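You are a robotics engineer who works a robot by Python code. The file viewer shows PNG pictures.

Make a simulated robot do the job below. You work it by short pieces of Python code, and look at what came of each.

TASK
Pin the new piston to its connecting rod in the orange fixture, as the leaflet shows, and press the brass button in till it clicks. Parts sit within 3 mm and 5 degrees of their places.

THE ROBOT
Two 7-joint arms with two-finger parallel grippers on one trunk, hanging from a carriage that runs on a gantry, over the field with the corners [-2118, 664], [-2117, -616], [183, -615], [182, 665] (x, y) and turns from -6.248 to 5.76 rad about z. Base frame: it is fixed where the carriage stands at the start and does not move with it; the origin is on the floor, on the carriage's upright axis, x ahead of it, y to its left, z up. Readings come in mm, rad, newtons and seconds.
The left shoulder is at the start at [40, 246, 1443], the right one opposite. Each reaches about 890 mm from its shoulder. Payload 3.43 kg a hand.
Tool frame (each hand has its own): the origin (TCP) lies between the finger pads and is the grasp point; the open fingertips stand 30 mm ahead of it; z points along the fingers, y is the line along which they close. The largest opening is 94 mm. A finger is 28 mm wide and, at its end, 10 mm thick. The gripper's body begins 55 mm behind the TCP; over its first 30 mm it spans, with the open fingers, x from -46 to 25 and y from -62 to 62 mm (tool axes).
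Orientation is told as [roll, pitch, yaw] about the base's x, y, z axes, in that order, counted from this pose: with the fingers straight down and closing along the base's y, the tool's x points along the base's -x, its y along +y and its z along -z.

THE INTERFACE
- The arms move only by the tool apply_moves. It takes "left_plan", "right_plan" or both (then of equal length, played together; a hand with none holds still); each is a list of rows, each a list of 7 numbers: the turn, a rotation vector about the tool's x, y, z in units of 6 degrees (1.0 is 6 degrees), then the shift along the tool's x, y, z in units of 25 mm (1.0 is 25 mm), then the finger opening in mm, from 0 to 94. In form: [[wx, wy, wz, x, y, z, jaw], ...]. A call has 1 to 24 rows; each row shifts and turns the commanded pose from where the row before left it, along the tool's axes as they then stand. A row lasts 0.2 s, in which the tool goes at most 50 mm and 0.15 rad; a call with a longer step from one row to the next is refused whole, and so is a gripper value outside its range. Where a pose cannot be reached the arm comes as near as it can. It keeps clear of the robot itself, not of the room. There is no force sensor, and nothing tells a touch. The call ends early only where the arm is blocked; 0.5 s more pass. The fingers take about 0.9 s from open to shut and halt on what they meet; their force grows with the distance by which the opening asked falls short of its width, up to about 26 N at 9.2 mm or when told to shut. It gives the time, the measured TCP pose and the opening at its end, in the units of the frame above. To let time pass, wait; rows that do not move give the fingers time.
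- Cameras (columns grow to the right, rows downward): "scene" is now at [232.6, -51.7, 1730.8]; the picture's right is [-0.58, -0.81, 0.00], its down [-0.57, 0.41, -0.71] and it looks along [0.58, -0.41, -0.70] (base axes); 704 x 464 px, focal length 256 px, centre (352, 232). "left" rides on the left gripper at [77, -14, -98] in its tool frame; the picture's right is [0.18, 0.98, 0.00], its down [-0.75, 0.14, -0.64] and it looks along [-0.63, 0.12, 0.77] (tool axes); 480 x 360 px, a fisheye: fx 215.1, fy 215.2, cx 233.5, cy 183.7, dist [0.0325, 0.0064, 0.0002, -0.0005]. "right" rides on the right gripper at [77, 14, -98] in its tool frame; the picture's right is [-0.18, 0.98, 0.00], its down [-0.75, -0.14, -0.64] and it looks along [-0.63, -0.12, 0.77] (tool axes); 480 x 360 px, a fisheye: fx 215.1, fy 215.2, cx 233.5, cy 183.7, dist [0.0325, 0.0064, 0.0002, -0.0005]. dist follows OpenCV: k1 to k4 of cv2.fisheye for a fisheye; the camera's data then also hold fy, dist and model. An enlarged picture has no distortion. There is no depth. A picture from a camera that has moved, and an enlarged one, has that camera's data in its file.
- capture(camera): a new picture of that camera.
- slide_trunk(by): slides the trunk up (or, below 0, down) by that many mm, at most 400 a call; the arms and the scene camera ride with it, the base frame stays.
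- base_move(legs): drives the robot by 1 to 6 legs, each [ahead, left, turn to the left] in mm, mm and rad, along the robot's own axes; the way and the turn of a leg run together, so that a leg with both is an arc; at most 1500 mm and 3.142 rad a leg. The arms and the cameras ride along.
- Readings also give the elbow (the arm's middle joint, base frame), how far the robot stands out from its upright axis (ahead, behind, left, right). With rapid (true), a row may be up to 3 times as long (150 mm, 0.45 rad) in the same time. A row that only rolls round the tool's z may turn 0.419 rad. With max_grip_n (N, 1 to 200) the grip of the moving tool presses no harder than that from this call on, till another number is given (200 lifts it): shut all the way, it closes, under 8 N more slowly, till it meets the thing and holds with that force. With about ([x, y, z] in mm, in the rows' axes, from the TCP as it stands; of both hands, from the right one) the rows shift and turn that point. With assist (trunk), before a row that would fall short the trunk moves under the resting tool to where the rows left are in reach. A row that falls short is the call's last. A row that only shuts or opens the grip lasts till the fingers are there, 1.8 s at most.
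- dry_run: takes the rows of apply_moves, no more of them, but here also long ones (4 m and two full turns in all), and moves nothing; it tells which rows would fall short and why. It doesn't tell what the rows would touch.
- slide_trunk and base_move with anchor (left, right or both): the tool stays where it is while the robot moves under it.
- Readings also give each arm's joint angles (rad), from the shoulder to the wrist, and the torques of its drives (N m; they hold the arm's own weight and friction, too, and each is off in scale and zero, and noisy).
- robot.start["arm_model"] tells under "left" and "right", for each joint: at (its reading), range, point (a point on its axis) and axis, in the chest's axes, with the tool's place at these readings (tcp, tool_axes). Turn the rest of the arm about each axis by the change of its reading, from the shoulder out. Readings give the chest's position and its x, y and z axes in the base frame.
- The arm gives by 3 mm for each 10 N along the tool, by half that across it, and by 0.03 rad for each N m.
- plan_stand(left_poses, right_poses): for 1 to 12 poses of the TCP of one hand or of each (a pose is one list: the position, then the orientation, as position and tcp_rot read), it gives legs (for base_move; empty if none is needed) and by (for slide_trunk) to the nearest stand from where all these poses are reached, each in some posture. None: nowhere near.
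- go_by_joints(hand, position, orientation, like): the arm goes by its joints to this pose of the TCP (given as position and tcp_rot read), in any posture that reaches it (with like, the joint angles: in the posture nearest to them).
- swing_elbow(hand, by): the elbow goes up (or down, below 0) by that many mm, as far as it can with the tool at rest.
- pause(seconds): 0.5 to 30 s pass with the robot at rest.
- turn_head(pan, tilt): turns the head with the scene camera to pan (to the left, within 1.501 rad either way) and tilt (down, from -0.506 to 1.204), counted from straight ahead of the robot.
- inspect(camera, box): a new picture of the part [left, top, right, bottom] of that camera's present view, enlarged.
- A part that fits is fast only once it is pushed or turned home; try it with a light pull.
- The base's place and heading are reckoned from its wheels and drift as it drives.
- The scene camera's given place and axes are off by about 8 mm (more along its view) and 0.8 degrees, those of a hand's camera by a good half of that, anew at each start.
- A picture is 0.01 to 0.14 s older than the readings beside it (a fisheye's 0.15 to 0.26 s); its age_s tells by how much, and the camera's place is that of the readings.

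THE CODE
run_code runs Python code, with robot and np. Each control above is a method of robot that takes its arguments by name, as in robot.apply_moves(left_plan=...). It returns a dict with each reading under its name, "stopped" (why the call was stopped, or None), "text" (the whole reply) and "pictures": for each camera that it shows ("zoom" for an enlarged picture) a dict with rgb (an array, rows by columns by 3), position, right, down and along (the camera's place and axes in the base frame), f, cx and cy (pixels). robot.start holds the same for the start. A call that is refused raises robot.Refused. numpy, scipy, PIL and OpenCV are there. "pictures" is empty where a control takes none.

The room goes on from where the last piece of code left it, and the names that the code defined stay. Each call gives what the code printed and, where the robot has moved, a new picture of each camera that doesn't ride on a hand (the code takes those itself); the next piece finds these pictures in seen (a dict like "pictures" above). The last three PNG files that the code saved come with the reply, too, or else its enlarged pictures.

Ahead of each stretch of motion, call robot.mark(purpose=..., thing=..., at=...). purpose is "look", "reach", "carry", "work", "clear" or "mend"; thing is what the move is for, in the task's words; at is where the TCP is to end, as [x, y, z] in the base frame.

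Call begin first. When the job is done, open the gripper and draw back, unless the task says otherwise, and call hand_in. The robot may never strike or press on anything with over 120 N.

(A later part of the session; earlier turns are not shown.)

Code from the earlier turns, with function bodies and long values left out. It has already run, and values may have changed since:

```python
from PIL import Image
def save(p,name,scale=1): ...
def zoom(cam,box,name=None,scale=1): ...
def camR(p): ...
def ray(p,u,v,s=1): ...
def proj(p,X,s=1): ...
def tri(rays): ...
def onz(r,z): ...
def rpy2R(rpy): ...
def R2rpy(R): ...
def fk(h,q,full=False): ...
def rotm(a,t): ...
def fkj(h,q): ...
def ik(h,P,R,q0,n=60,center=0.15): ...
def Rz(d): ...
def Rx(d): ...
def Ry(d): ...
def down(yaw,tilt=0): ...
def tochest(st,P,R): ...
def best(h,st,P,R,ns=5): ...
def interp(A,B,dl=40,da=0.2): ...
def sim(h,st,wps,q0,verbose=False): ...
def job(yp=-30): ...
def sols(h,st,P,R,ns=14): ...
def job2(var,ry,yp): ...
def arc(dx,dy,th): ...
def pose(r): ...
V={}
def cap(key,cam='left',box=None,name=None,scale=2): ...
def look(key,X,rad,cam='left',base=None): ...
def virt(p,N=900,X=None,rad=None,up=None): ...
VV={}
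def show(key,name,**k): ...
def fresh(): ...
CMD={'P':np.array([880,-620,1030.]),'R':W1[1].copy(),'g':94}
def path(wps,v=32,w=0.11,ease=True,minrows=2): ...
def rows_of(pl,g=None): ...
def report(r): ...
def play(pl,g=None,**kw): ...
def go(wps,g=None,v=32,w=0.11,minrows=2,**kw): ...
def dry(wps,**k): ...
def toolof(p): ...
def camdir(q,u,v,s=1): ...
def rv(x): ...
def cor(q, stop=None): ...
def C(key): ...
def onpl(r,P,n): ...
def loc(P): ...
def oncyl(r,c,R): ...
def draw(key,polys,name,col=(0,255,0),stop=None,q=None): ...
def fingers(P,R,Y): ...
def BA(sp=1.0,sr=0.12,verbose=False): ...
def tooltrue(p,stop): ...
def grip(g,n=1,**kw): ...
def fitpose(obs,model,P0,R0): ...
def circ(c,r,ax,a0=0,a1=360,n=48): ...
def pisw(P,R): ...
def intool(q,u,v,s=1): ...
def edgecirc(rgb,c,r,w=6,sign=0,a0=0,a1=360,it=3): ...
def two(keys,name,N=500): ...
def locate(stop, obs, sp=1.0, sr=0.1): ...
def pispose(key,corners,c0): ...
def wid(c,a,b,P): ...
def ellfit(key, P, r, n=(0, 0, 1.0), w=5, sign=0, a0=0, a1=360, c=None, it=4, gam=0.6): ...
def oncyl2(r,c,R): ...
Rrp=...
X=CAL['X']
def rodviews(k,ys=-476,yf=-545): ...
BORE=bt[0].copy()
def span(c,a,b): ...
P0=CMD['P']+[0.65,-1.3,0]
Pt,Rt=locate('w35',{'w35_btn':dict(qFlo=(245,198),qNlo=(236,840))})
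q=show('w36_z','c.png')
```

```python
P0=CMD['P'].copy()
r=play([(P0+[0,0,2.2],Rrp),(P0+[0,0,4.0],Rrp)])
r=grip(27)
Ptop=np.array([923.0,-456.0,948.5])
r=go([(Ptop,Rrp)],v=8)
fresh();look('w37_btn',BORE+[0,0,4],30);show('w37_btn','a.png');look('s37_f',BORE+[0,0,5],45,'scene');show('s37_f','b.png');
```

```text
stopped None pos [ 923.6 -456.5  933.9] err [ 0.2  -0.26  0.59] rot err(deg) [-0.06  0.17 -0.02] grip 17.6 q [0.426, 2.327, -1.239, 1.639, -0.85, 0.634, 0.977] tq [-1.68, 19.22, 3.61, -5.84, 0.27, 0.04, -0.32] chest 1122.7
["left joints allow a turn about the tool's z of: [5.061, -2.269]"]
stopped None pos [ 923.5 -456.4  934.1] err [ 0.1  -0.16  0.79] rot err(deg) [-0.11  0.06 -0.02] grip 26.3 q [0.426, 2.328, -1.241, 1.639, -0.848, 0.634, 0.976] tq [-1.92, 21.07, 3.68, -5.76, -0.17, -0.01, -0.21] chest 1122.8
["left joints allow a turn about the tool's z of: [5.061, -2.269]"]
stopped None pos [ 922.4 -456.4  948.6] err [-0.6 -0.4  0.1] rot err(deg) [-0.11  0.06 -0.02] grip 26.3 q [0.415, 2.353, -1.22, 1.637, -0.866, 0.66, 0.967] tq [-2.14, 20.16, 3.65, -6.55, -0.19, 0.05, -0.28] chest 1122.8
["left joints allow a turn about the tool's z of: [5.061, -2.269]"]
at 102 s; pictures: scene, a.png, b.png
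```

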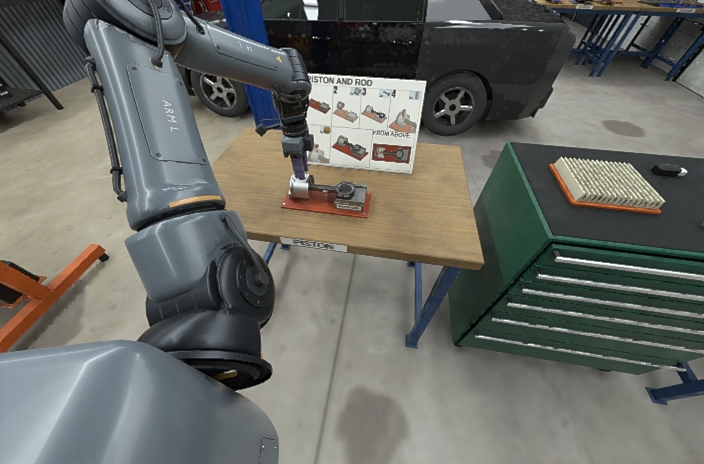

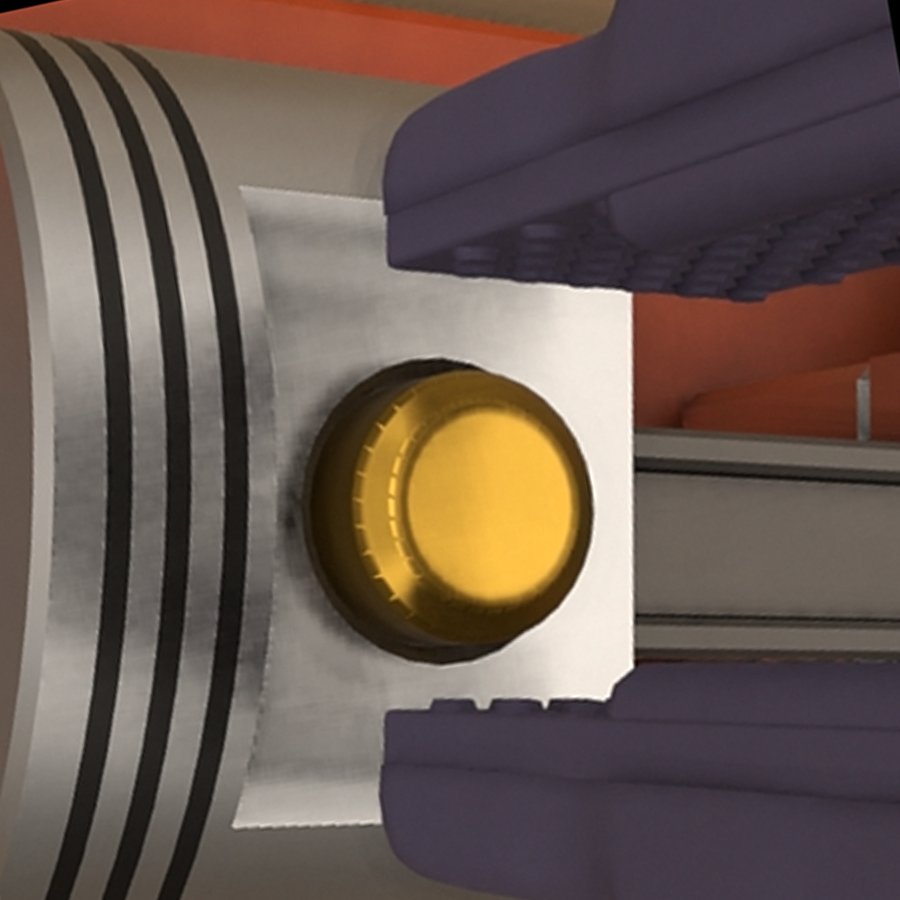

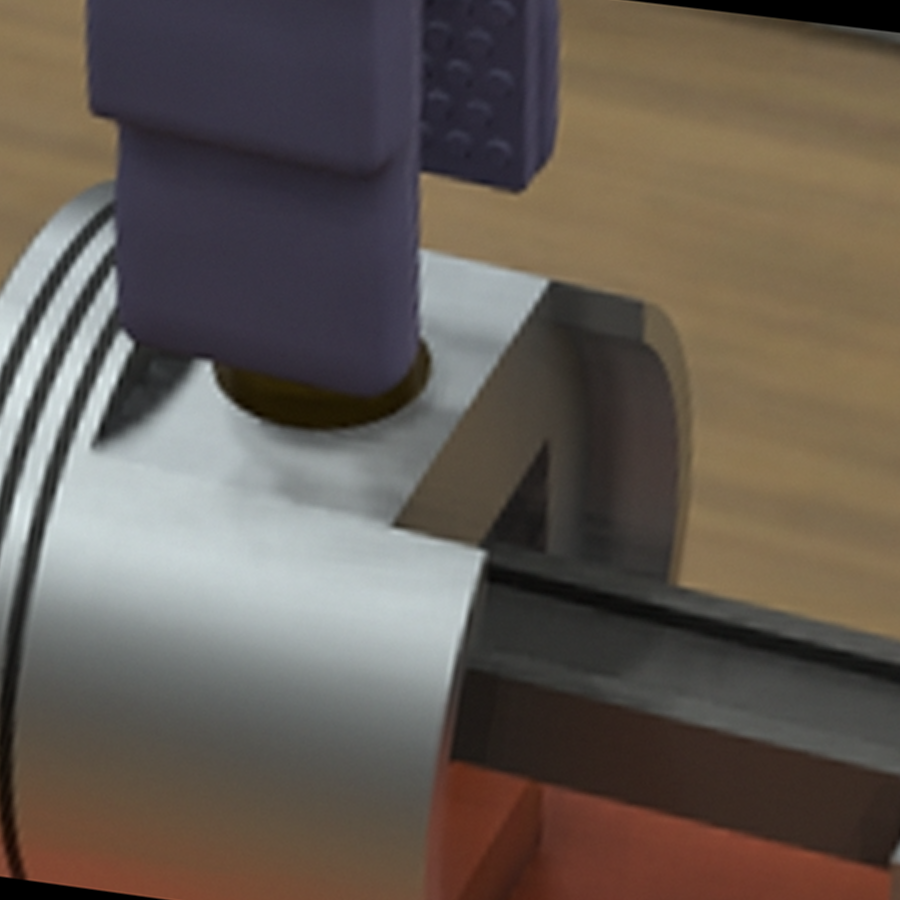

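```python
def btnh(key,stop,obs,uvb,uvt):
    Pt,Rt=locate(stop,obs);c=C(key)
    b=ellfit(key,onz(ray(c,*uvb),902.8),10.95,w=5,a0=0,a1=180);print('bore',b)
    for z in (908,909,910,911,912):
        t=ellfit(key,onz(ray(c,*uvt),z),6.3,w=5,sign=-1);print(z,t[0]-BORE,t[1])
    return Pt
print(btnh('w37_btn','w37',{'w37_btn':dict(qFlo=(240,185),qNlo=(233,828))},(441,510),(491,504)))
r=grip(0)
robot.mark(purpose='work',thing='brass button',at=[922.3,-456,939])
Pz=CMD['P'].copy()
r=go([(Pz*[1,1,0]+[0,0,942],Rrp),(Pz*[1,1,0]+[0,0,932],Rrp)],v=2.5)
fresh();look('w38_btn',BORE+[0,0,4],30);show('w38_btn','a.png');look('s38_f',BORE+[0,0,5],45,'scene');show('s38_f','b.png');
```

```text
locate w37 [ 0.02  0.01  0.02  0.51 -1.12  0.53] resid(sigma) [0.67 0.84]
bore (array([ 922.16, -454.79,  902.8 ]), np.float64(10.94), 0.02)
908 [ 0.16 -1.24  5.2 ] 6.56
909 [ 0.08 -0.69  6.2 ] 6.51
910 [ 0.   -0.15  7.2 ] 6.47
911 [-0.08  0.4   8.2 ] 6.42
912 [-0.17  0.95  9.2 ] 6.38
[ 922.46 -456.26  948.37]
stopped None pos [ 923.6 -457.7  949.3] err [ 0.6 -1.7  0.8] rot err(deg) [-0.11  0.06 -0.02] grip 0.0 q [0.417, 2.353, -1.22, 1.639, -0.866, 0.658, 0.969] tq [-2.74, 19.66, 3.59, -5.82, -0.21, -0.03, -0.33] chest 1122.8
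["left joints allow a turn about the tool's z of: [5.061, -2.269]"]
stopped None pos [ 923.4 -456.3  940.6] err [ 0.4 -0.3  8.6] rot err(deg) [-0.    0.23  0.15] grip 0.0 q [0.424, 2.337, -1.232, 1.641, -0.859, 0.642, 0.974] tq [-3.43, 11.84, 0.29, -4.06, 0.68, -1.29, -0.23] chest 1123.3
["left joints allow a turn about the tool's z of: [5.061, -2.269]"]
at 105 s; pictures: scene, a.png, b.png
```

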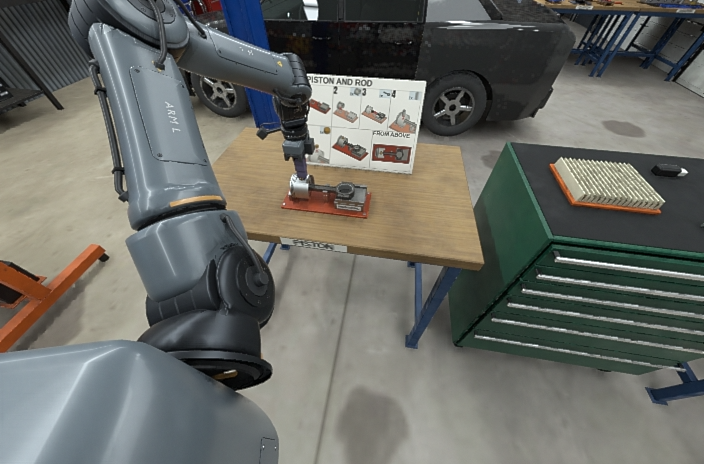

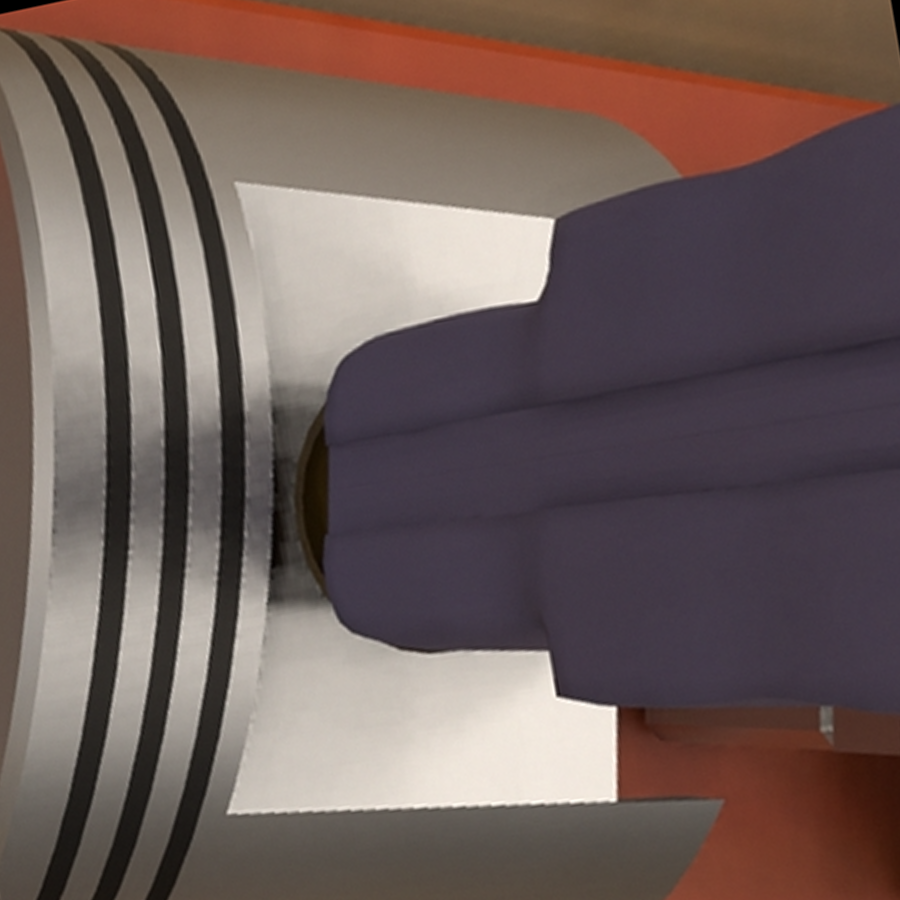

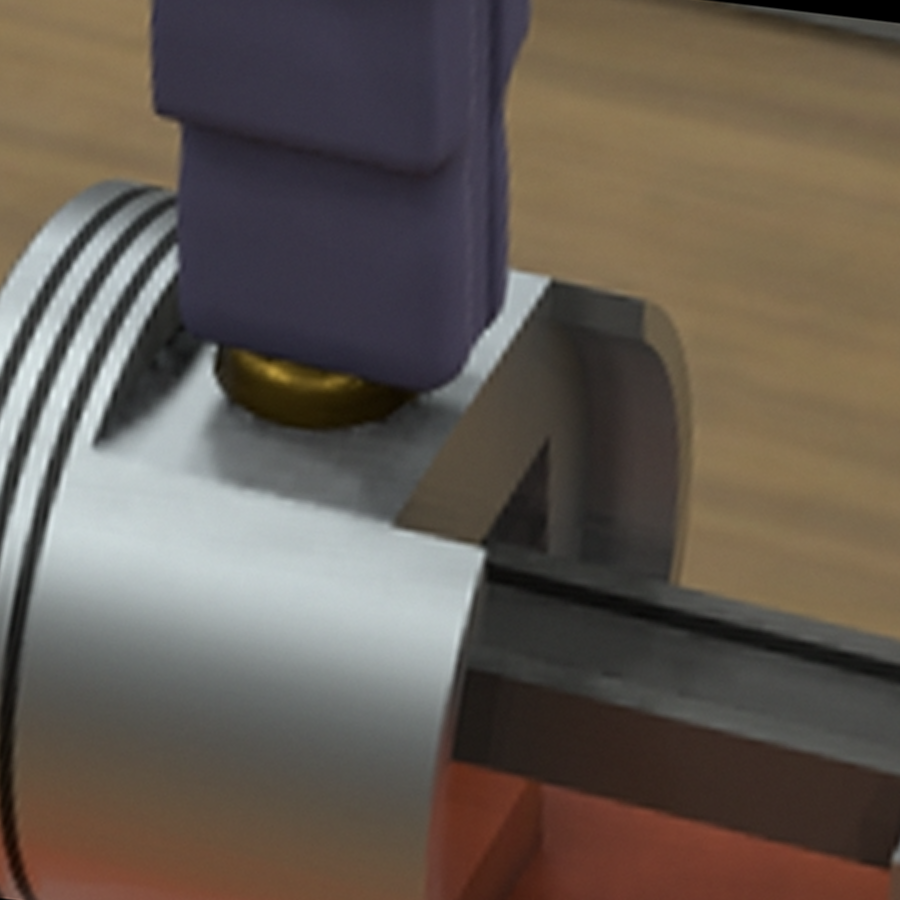

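```python
look('w38_b1',X['boltFL'],20);look('w38_b2',X['boltNL'],20)
r=go([(CMD['P']+[0,0,-6.5],Rrp)],v=1.8)
fresh();look('w39_btn',BORE+[0,0,4],30);show('w39_btn','a.png');look('s39_f',BORE+[0,0,5],45,'scene');show('s39_f','b.png')
look('w39_b1',X['boltFL'],20);look('w39_b2',X['boltNL'],20);two(['w38_b1','w38_b2','w39_b1','w39_b2'],'c.png',N=400)
```

```text
stopped None pos [ 923.8 -456.3  940.6] err [ 0.8 -0.3 15.1] rot err(deg) [-0.    0.34  0.27] grip 0.0 q [0.424, 2.335, -1.232, 1.639, -0.86, 0.646, 0.974] tq [-3.47, 5.77, -2.37, -3.17, 1.39, -2.15, -0.34] chest 1123.3
["left joints allow a turn about the tool's z of: [5.061, -2.269]"]
at 106 s; pictures: scene, a.png, b.png, c.png
```

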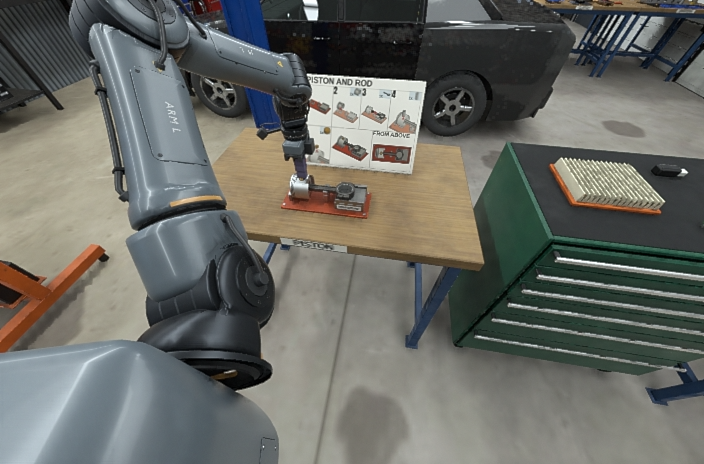

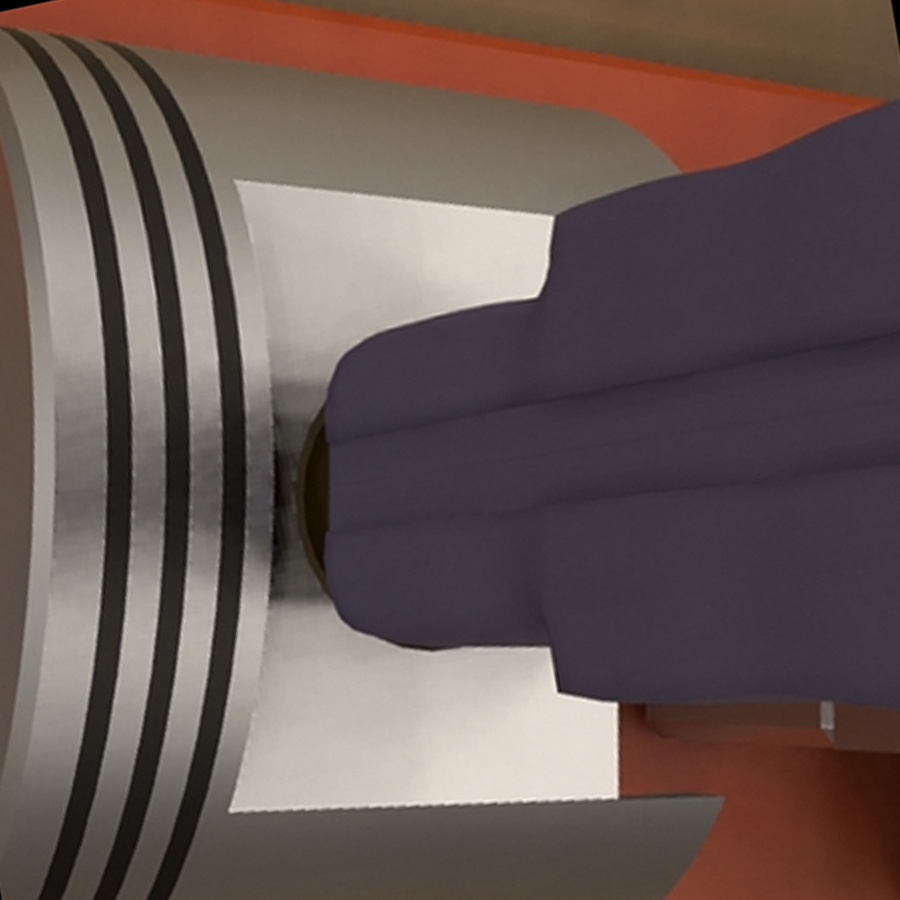

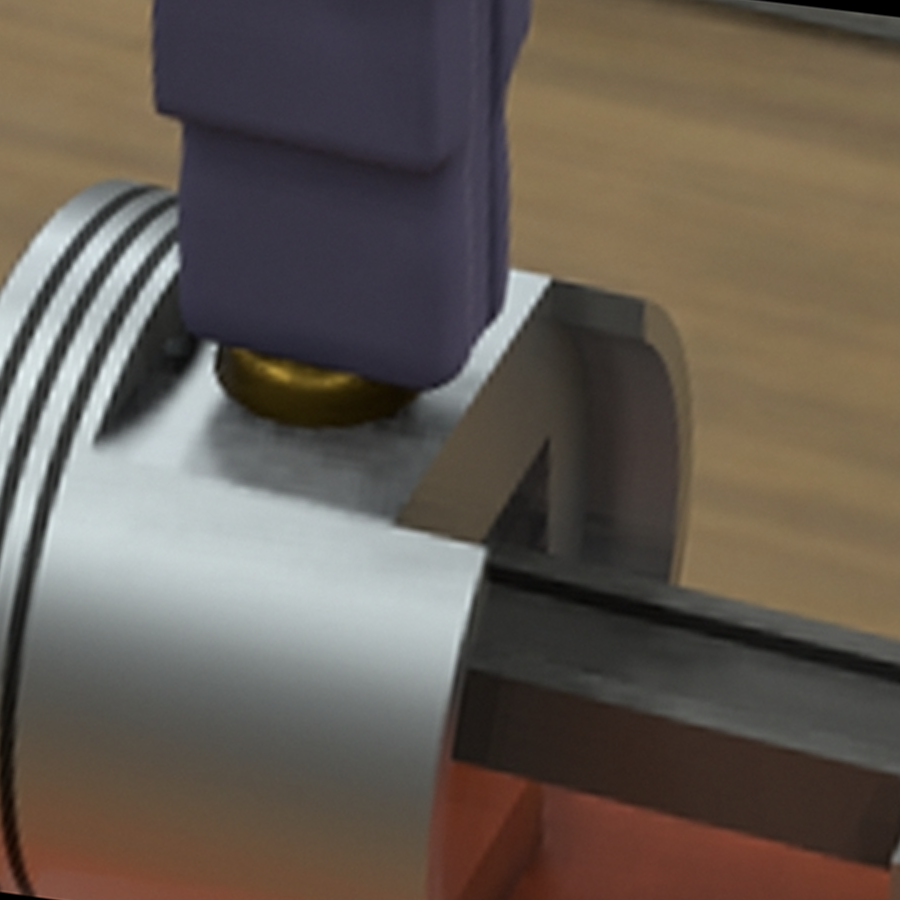

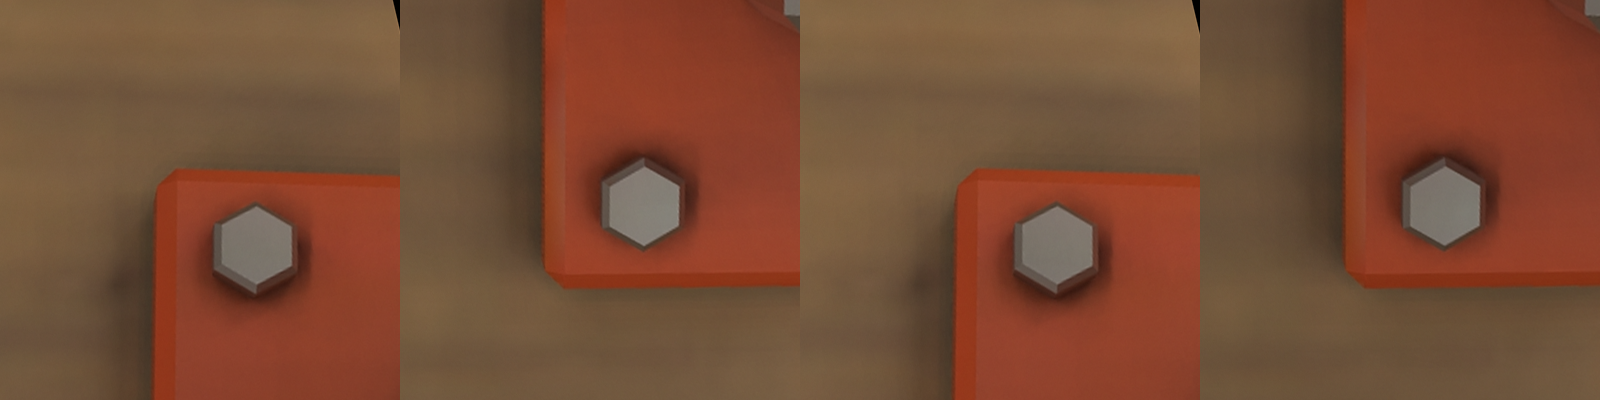

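```python
Pt39,Rt39=locate('w39',{'w39_btn':dict(qFlo=(234,180),qNlo=(229,812),qNflat=(618,799)),'w39_b1':dict(boltFL=(257,247)),'w39_b2':dict(boltNL=(245,204))});print(Pt39)
Pt35,_=locate('w35',{'w35_btn':dict(qFlo=(245,198),qNlo=(236,840)),'w35_b1':dict(boltFL=(321,320)),'w35_b2':dict(boltNL=(304,274))});print(Pt35)
Pt36,_=locate('w36',{'w36_btn':dict(qFlo=(228,169),qNlo=(218,808))});print(Pt36)
pc=np.mean([X[k] for k in('pkFL','pkFR','pkNL','pkNR')],0)
ex=(X['pkFL']+X['pkFR']+X['flFL']+X['flFR']-X['pkNL']-X['pkNR']-X['flNL']-X['flNR']);ex[2]=0;ex/=np.linalg.norm(ex);ey=np.cross([0,0,1],ex)
print([loc(X[k]) for k in('flFR','flNR','flFL','flNL')])
Bc=pc-ey*34;Bc[2]=pc[2]-16.1
ims=[]
for k,src in(('w2_fb','w2_pis'),('w1_fb','w1_seat'),('s2_fb','s2_pis')):
    q=virt(V[src],N=500,X=Bc+(np.array([0,-6,-4]) if k!='s2_fb' else np.array([0,10,10])),rad=24);VV[k]=q
    L=[]
    for yy,rr in((31.1,9.4),(34.4,9.4),(37.1,6.3)):
        t=np.linspace(0,2*np.pi,60);L.append(pc*[1,1,0]+[0,0,pc[2]-16.1]-ey*yy+rr*(np.outer(np.cos(t),ex)+np.outer(np.sin(t),[0,0,1])))
    ims.append(np.vstack([q['rgb'],np.array(draw(k,L,None))]))
Image.fromarray(np.hstack(ims)).save('a.png')
```

```text
locate w39 [ 0.02  0.03  0.12 -0.28 -0.64 -1.11] resid(sigma) [0.72 0.61 0.97 1.21 0.92]
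[ 922.43 -456.56  939.77]
locate w35 [ 0.03  0.05  0.02  1.29 -1.    0.02] resid(sigma) [0.28 0.23 0.58 0.61]
[ 922.77 -455.85  934.61]
locate w36 [ 0.01 -0.02 -0.   -0.69 -0.15 -0.29] resid(sigma) [0.1  0.24]
[ 922.59 -455.94  933.55]
[array([ 22.29, -31.09, 866.68]), array([-21.9 , -31.28, 866.71]), array([ 22.18,  30.98, 866.69]), array([-21.99,  31.11, 866.73])]
at 106 s; pictures: a.png
```

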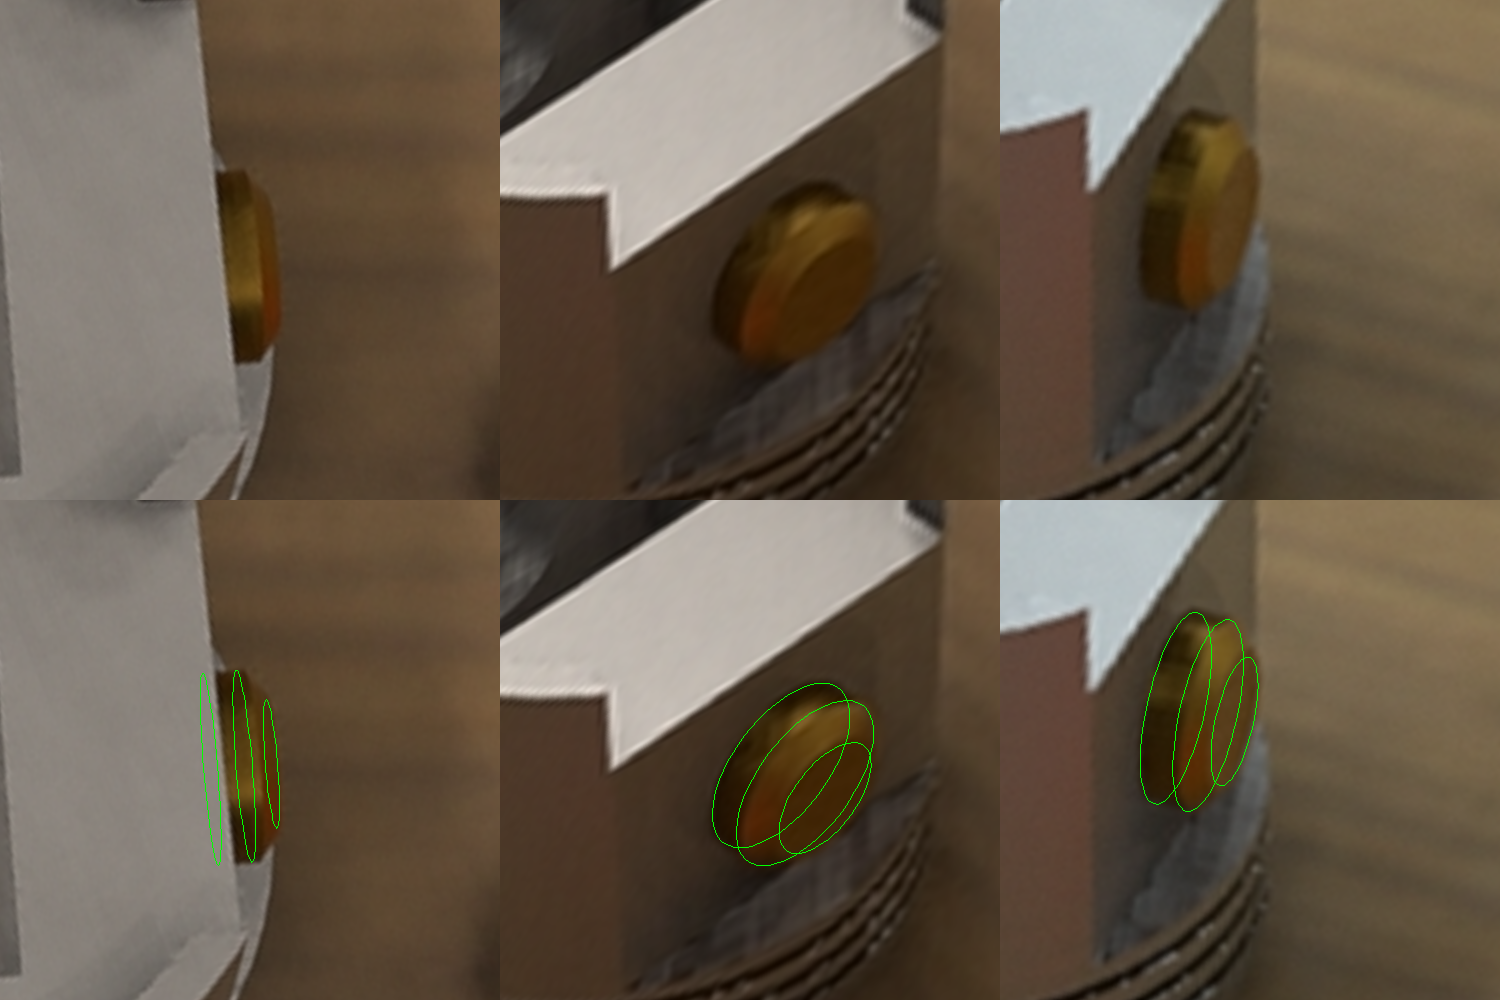

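```python
P0=CMD['P'].copy()
r=go([(P0*[1,1,0]+[0,0,943.0],Rrp)],v=6)
r=grip(27)
robot.mark(purpose='work',thing='brass button',at=[922.3,-456,934.5])
r=go([(np.array([922.8,-456.0,934.0]),Rrp)],v=4)
fresh();look('w40_btn',BORE+[0,0,4],30);show('w40_btn','a.png');look('s40_f',BORE+[0,0,-5],60,'scene');show('s40_f','b.png');
```

```text
stopped None pos [ 921.8 -456.1  942.1] err [-1.2 -0.1 -0.9] rot err(deg) [-0.11 -0.    0.09] grip 0.0 q [0.424, 2.342, -1.227, 1.641, -0.862, 0.646, 0.97] tq [-1.68, 20.48, 3.86, -5.86, -0.29, 0.06, -0.25] chest 1122.9
["left joints allow a turn about the tool's z of: [5.061, -2.269]"]
stopped None pos [ 921.8 -456.2  942.5] err [-1.2 -0.2 -0.5] rot err(deg) [-0.11 -0.    0.09] grip 26.9 q [0.424, 2.342, -1.227, 1.641, -0.862, 0.646, 0.97] tq [-2.08, 19.84, 3.5, -5.84, -0.2, 0.0, -0.35] chest 1122.9
["left joints allow a turn about the tool's z of: [5.061, -2.269]"]
stopped None pos [ 921.9 -457.   932.9] err [-0.9 -1.  -1.1] rot err(deg) [0.   0.   0.09] grip 26.9 q [0.433, 2.33, -1.241, 1.646, -0.853, 0.628, 0.976] tq [-1.4, 20.72, 3.77, -5.7, -0.12, -0.02, -0.25] chest 1122.9
["left joints allow a turn about the tool's z of: [5.061, -2.269]"]
at 110 s; pictures: scene, a.png, b.png
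```

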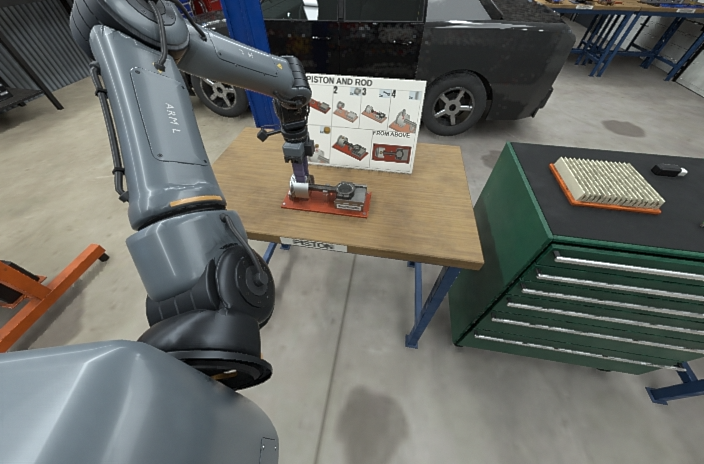

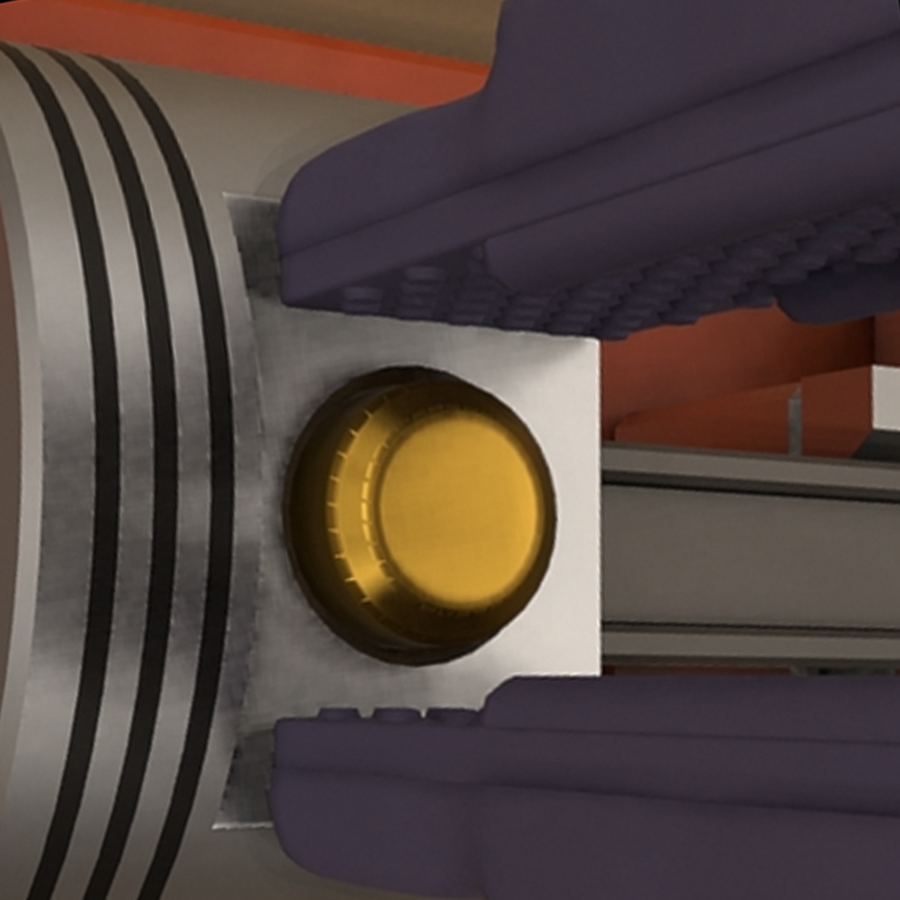

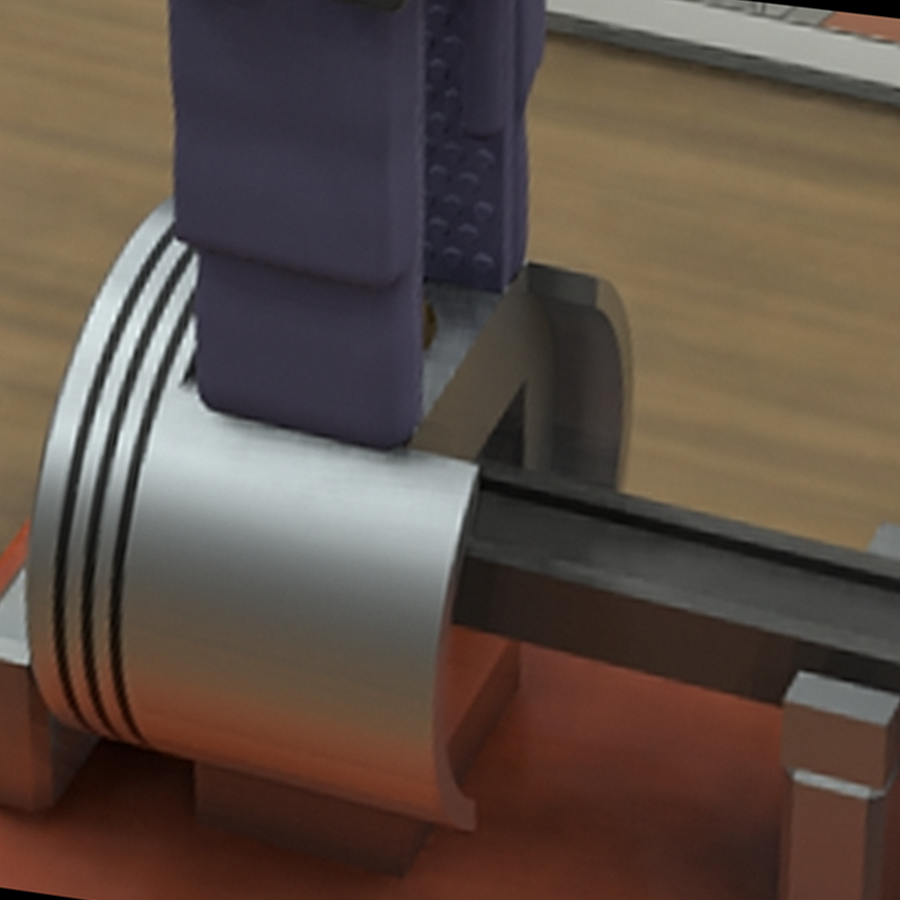

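```python
print(btnh('w40_btn','w40',{'w40_btn':dict(qFlo=(222,191),qNlo=(212,829))},(418,516),(458,510)))
r=grip(0,max_grip_n=3)
P0=CMD['P'].copy()
r=go([(P0+[0,0,3.0],Rrp)],v=1.2)
fresh();look('w41_btn',BORE+[0,0,4],30);show('w41_btn','a.png');look('s41_f',BORE+[0,0,-5],60,'scene');show('s41_f','b.png');
```

```text
locate w40 [ 0.    0.01  0.01  0.51 -0.05  0.06] resid(sigma) [0.19 0.24]
bore (array([ 922.15, -454.79,  902.8 ]), np.float64(10.88), 0.024)
908 [ 0.06 -0.49  5.2 ] 6.45
909 [-0.03  0.11  6.2 ] 6.41
910 [-0.14  0.7   7.2 ] 6.36
911 [-0.23  1.3   8.2 ] 6.31
912 [-0.33  1.9   9.2 ] 6.26
[ 921.9  -456.55  934.04]
stopped None pos [ 922.1 -456.3  934.6] err [-0.7 -0.3  0.6] rot err(deg) [-0.11 -0.    0.09] grip 18.2 q [0.433, 2.33, -1.239, 1.644, -0.855, 0.628, 0.976] tq [-2.75, 20.15, 4.01, -6.15, -0.24, -0.01, -0.29] chest 1122.9
["left joints allow a turn about the tool's z of: [5.061, -2.269]"]
stopped None pos [ 921.7 -456.9  935.9] err [-1.1 -0.9 -1.1] rot err(deg) [-0.11 -0.    0.09] grip 18.6 q [0.431, 2.332, -1.236, 1.644, -0.857, 0.63, 0.976] tq [-2.63, 21.8, 4.3, -5.92, -0.31, 0.18, -0.26] chest 1122.9
["left joints allow a turn about the tool's z of: [5.061, -2.269]"]
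at 112 s; pictures: scene, a.png, b.png
```

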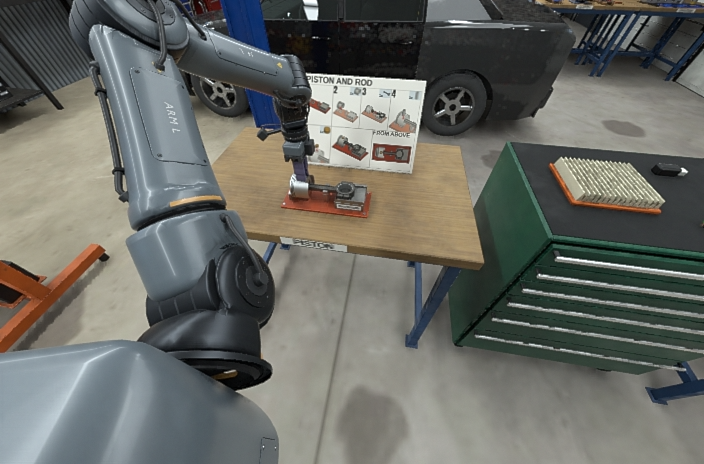

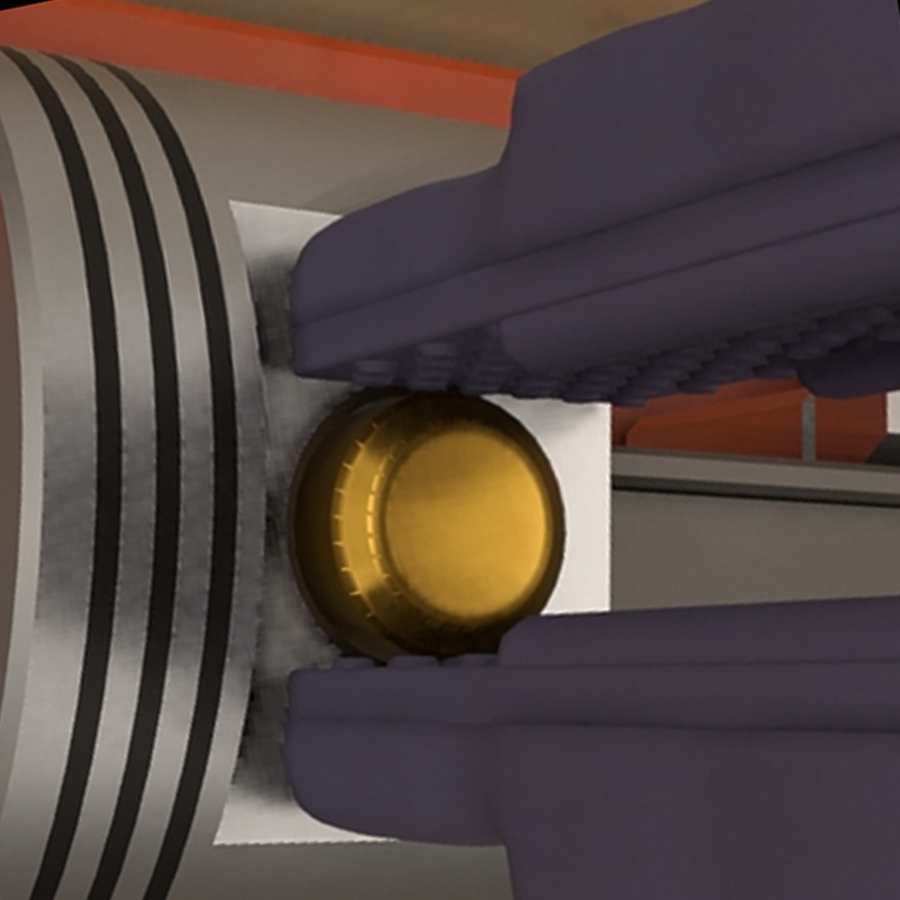

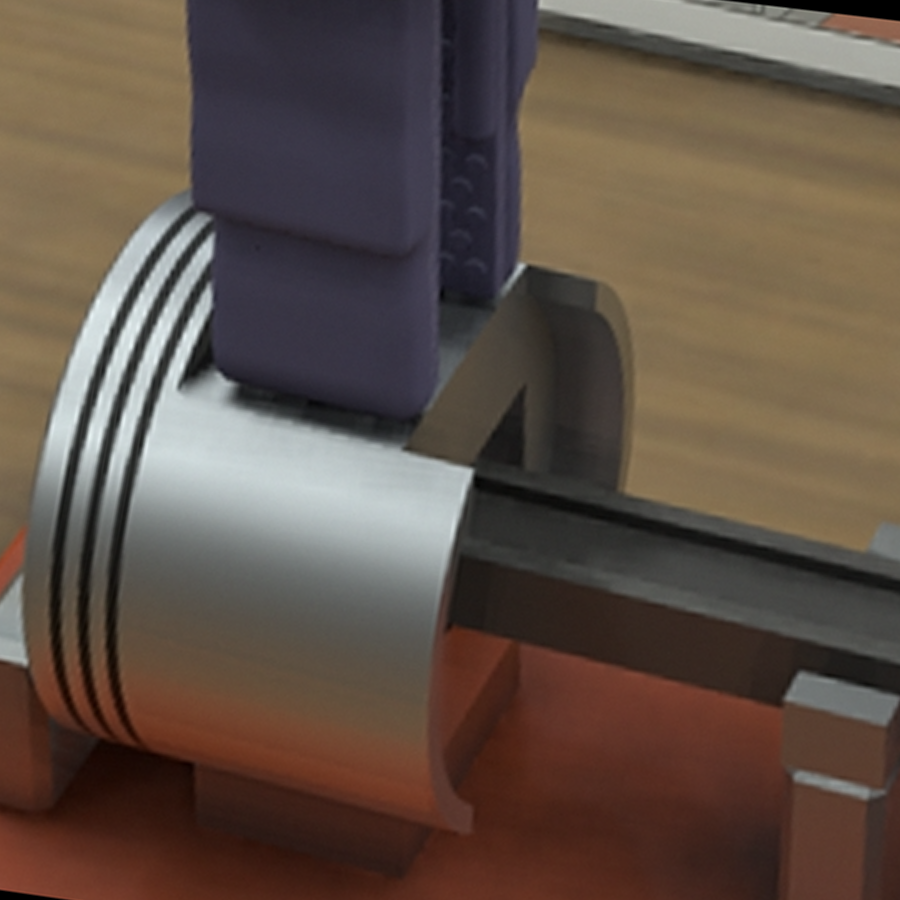

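```python
def proud(key,stop,obs,uvb,uvt):
    Pt,Rt=locate(stop,obs);c=C(key)
    e=onz(ray(c,*uvb),902.8)
    b=ellfit(key,BORE,10.95,w=5,a0=35,a1=145)
    t1=ellfit(key,onz(ray(c,*uvt),909),6.4,w=5,sign=-1)[0];t2=ellfit(key,onz(ray(c,*uvt),910),6.4,w=5,sign=-1)[0]
    yb=b[0][1]+b[1]-10.92
    print('bore',b,'edge',e,'top',t1,'proud',6.2+(yb-t1[1])/(t2[1]-t1[1]),'tool z',Pt[2])
proud('w37_btn','w37',{'w37_btn':dict(qFlo=(240,185),qNlo=(233,828))},(303,510),(491,504))
proud('w40_btn','w40',{'w40_btn':dict(qFlo=(222,191),qNlo=(212,829))},(283,516),(458,510))
proud('w41_btn','w41',{'w41_btn':dict(qFlo=(229,201),qNlo=(215,843))},(288,528),(467,524))
look('w41_z',BORE+[0,0,4],16);q=show('w41_z','c.png');Image.fromarray(np.clip((q['rgb']/255.)**0.5*255,0,255).astype(np.uint8)).save('c.png')
```

```text
locate w37 [ 0.02  0.01  0.02  0.51 -1.12  0.53] resid(sigma) [0.67 0.84]
bore (array([ 922.15, -454.82,  902.8 ]), np.float64(10.96), 0.02) edge [ 921.73 -444.01  902.8 ] top [ 922.21 -455.52  909.  ] proud 7.543789560422961 tool z 948.371345204188
locate w40 [ 0.    0.01  0.01  0.51 -0.05  0.06] resid(sigma) [0.19 0.24]
bore (array([ 922.14, -454.79,  902.8 ]), np.float64(10.88), 0.021) edge [ 921.53 -444.04  902.8 ] top [ 922.08 -454.72  909.  ] proud 6.021026580264981 tool z 934.0375491423234
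locate w41 [ 0.01  0.03 -0.01  1.28 -0.31  0.48] resid(sigma) [0.51 0.61]
bore (array([ 921.99, -454.85,  902.8 ]), np.float64(11.0), 0.034) edge [ 921.5  -444.03  902.8 ] top [ 921.97 -454.84  909.  ] proud 6.313253616161044 tool z 935.8841048211884
at 112 s; pictures: c.png
```

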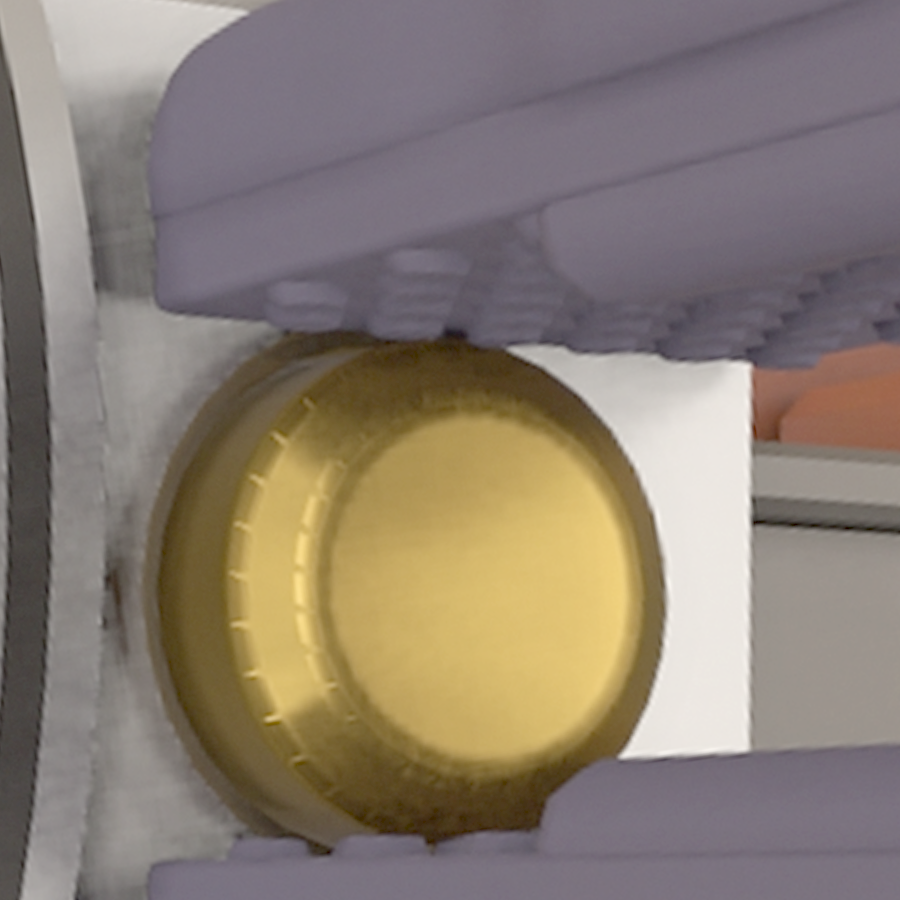

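```python
robot.mark(purpose='clear',thing='brass button',at=[800,-490,1040])
r=grip(34,max_grip_n=200)
pl=path([(CMD['P']+[0,0,20],Rrp),([905,-490,990],Rrp)],v=20)
r=play(pl,[34]+[94]*(len(pl)-1))
fresh();look('w42_pis',[922,-455,895],50);show('w42_pis','a.png');look('w42_rod',[922,-560,875],70);show('w42_rod','b.png')
look('s42_f',[922,-520,868],145,'scene');show('s42_f','c.png');
```

```text
stopped None pos [ 923.1 -457.6  937.6] err [ 0.3 -1.6  0.6] rot err(deg) [-0.11 -0.    0.09] grip 34.7 q [0.431, 2.334, -1.234, 1.642, -0.857, 0.634, 0.974] tq [-1.46, 19.71, 3.08, -5.53, -0.15, -0.1, -0.22] chest 1123.0
["left joints allow a turn about the tool's z of: [5.061, -2.269]"]
stopped None pos [ 904.6 -489.7  990.4] err [-0.4  0.3  0.4] rot err(deg) [-0.11 -0.12 -0.02] grip 94.0 q [0.4, 2.429, -1.091, 1.716, -0.941, 0.691, 1.025] tq [-0.5, 19.29, 3.77, -5.79, -0.27, 0.0, -0.32] chest 1122.9
["left joints allow a turn about the tool's z of: [4.189, -2.094]"]
at 115 s; pictures: scene, a.png, b.png, c.png
```

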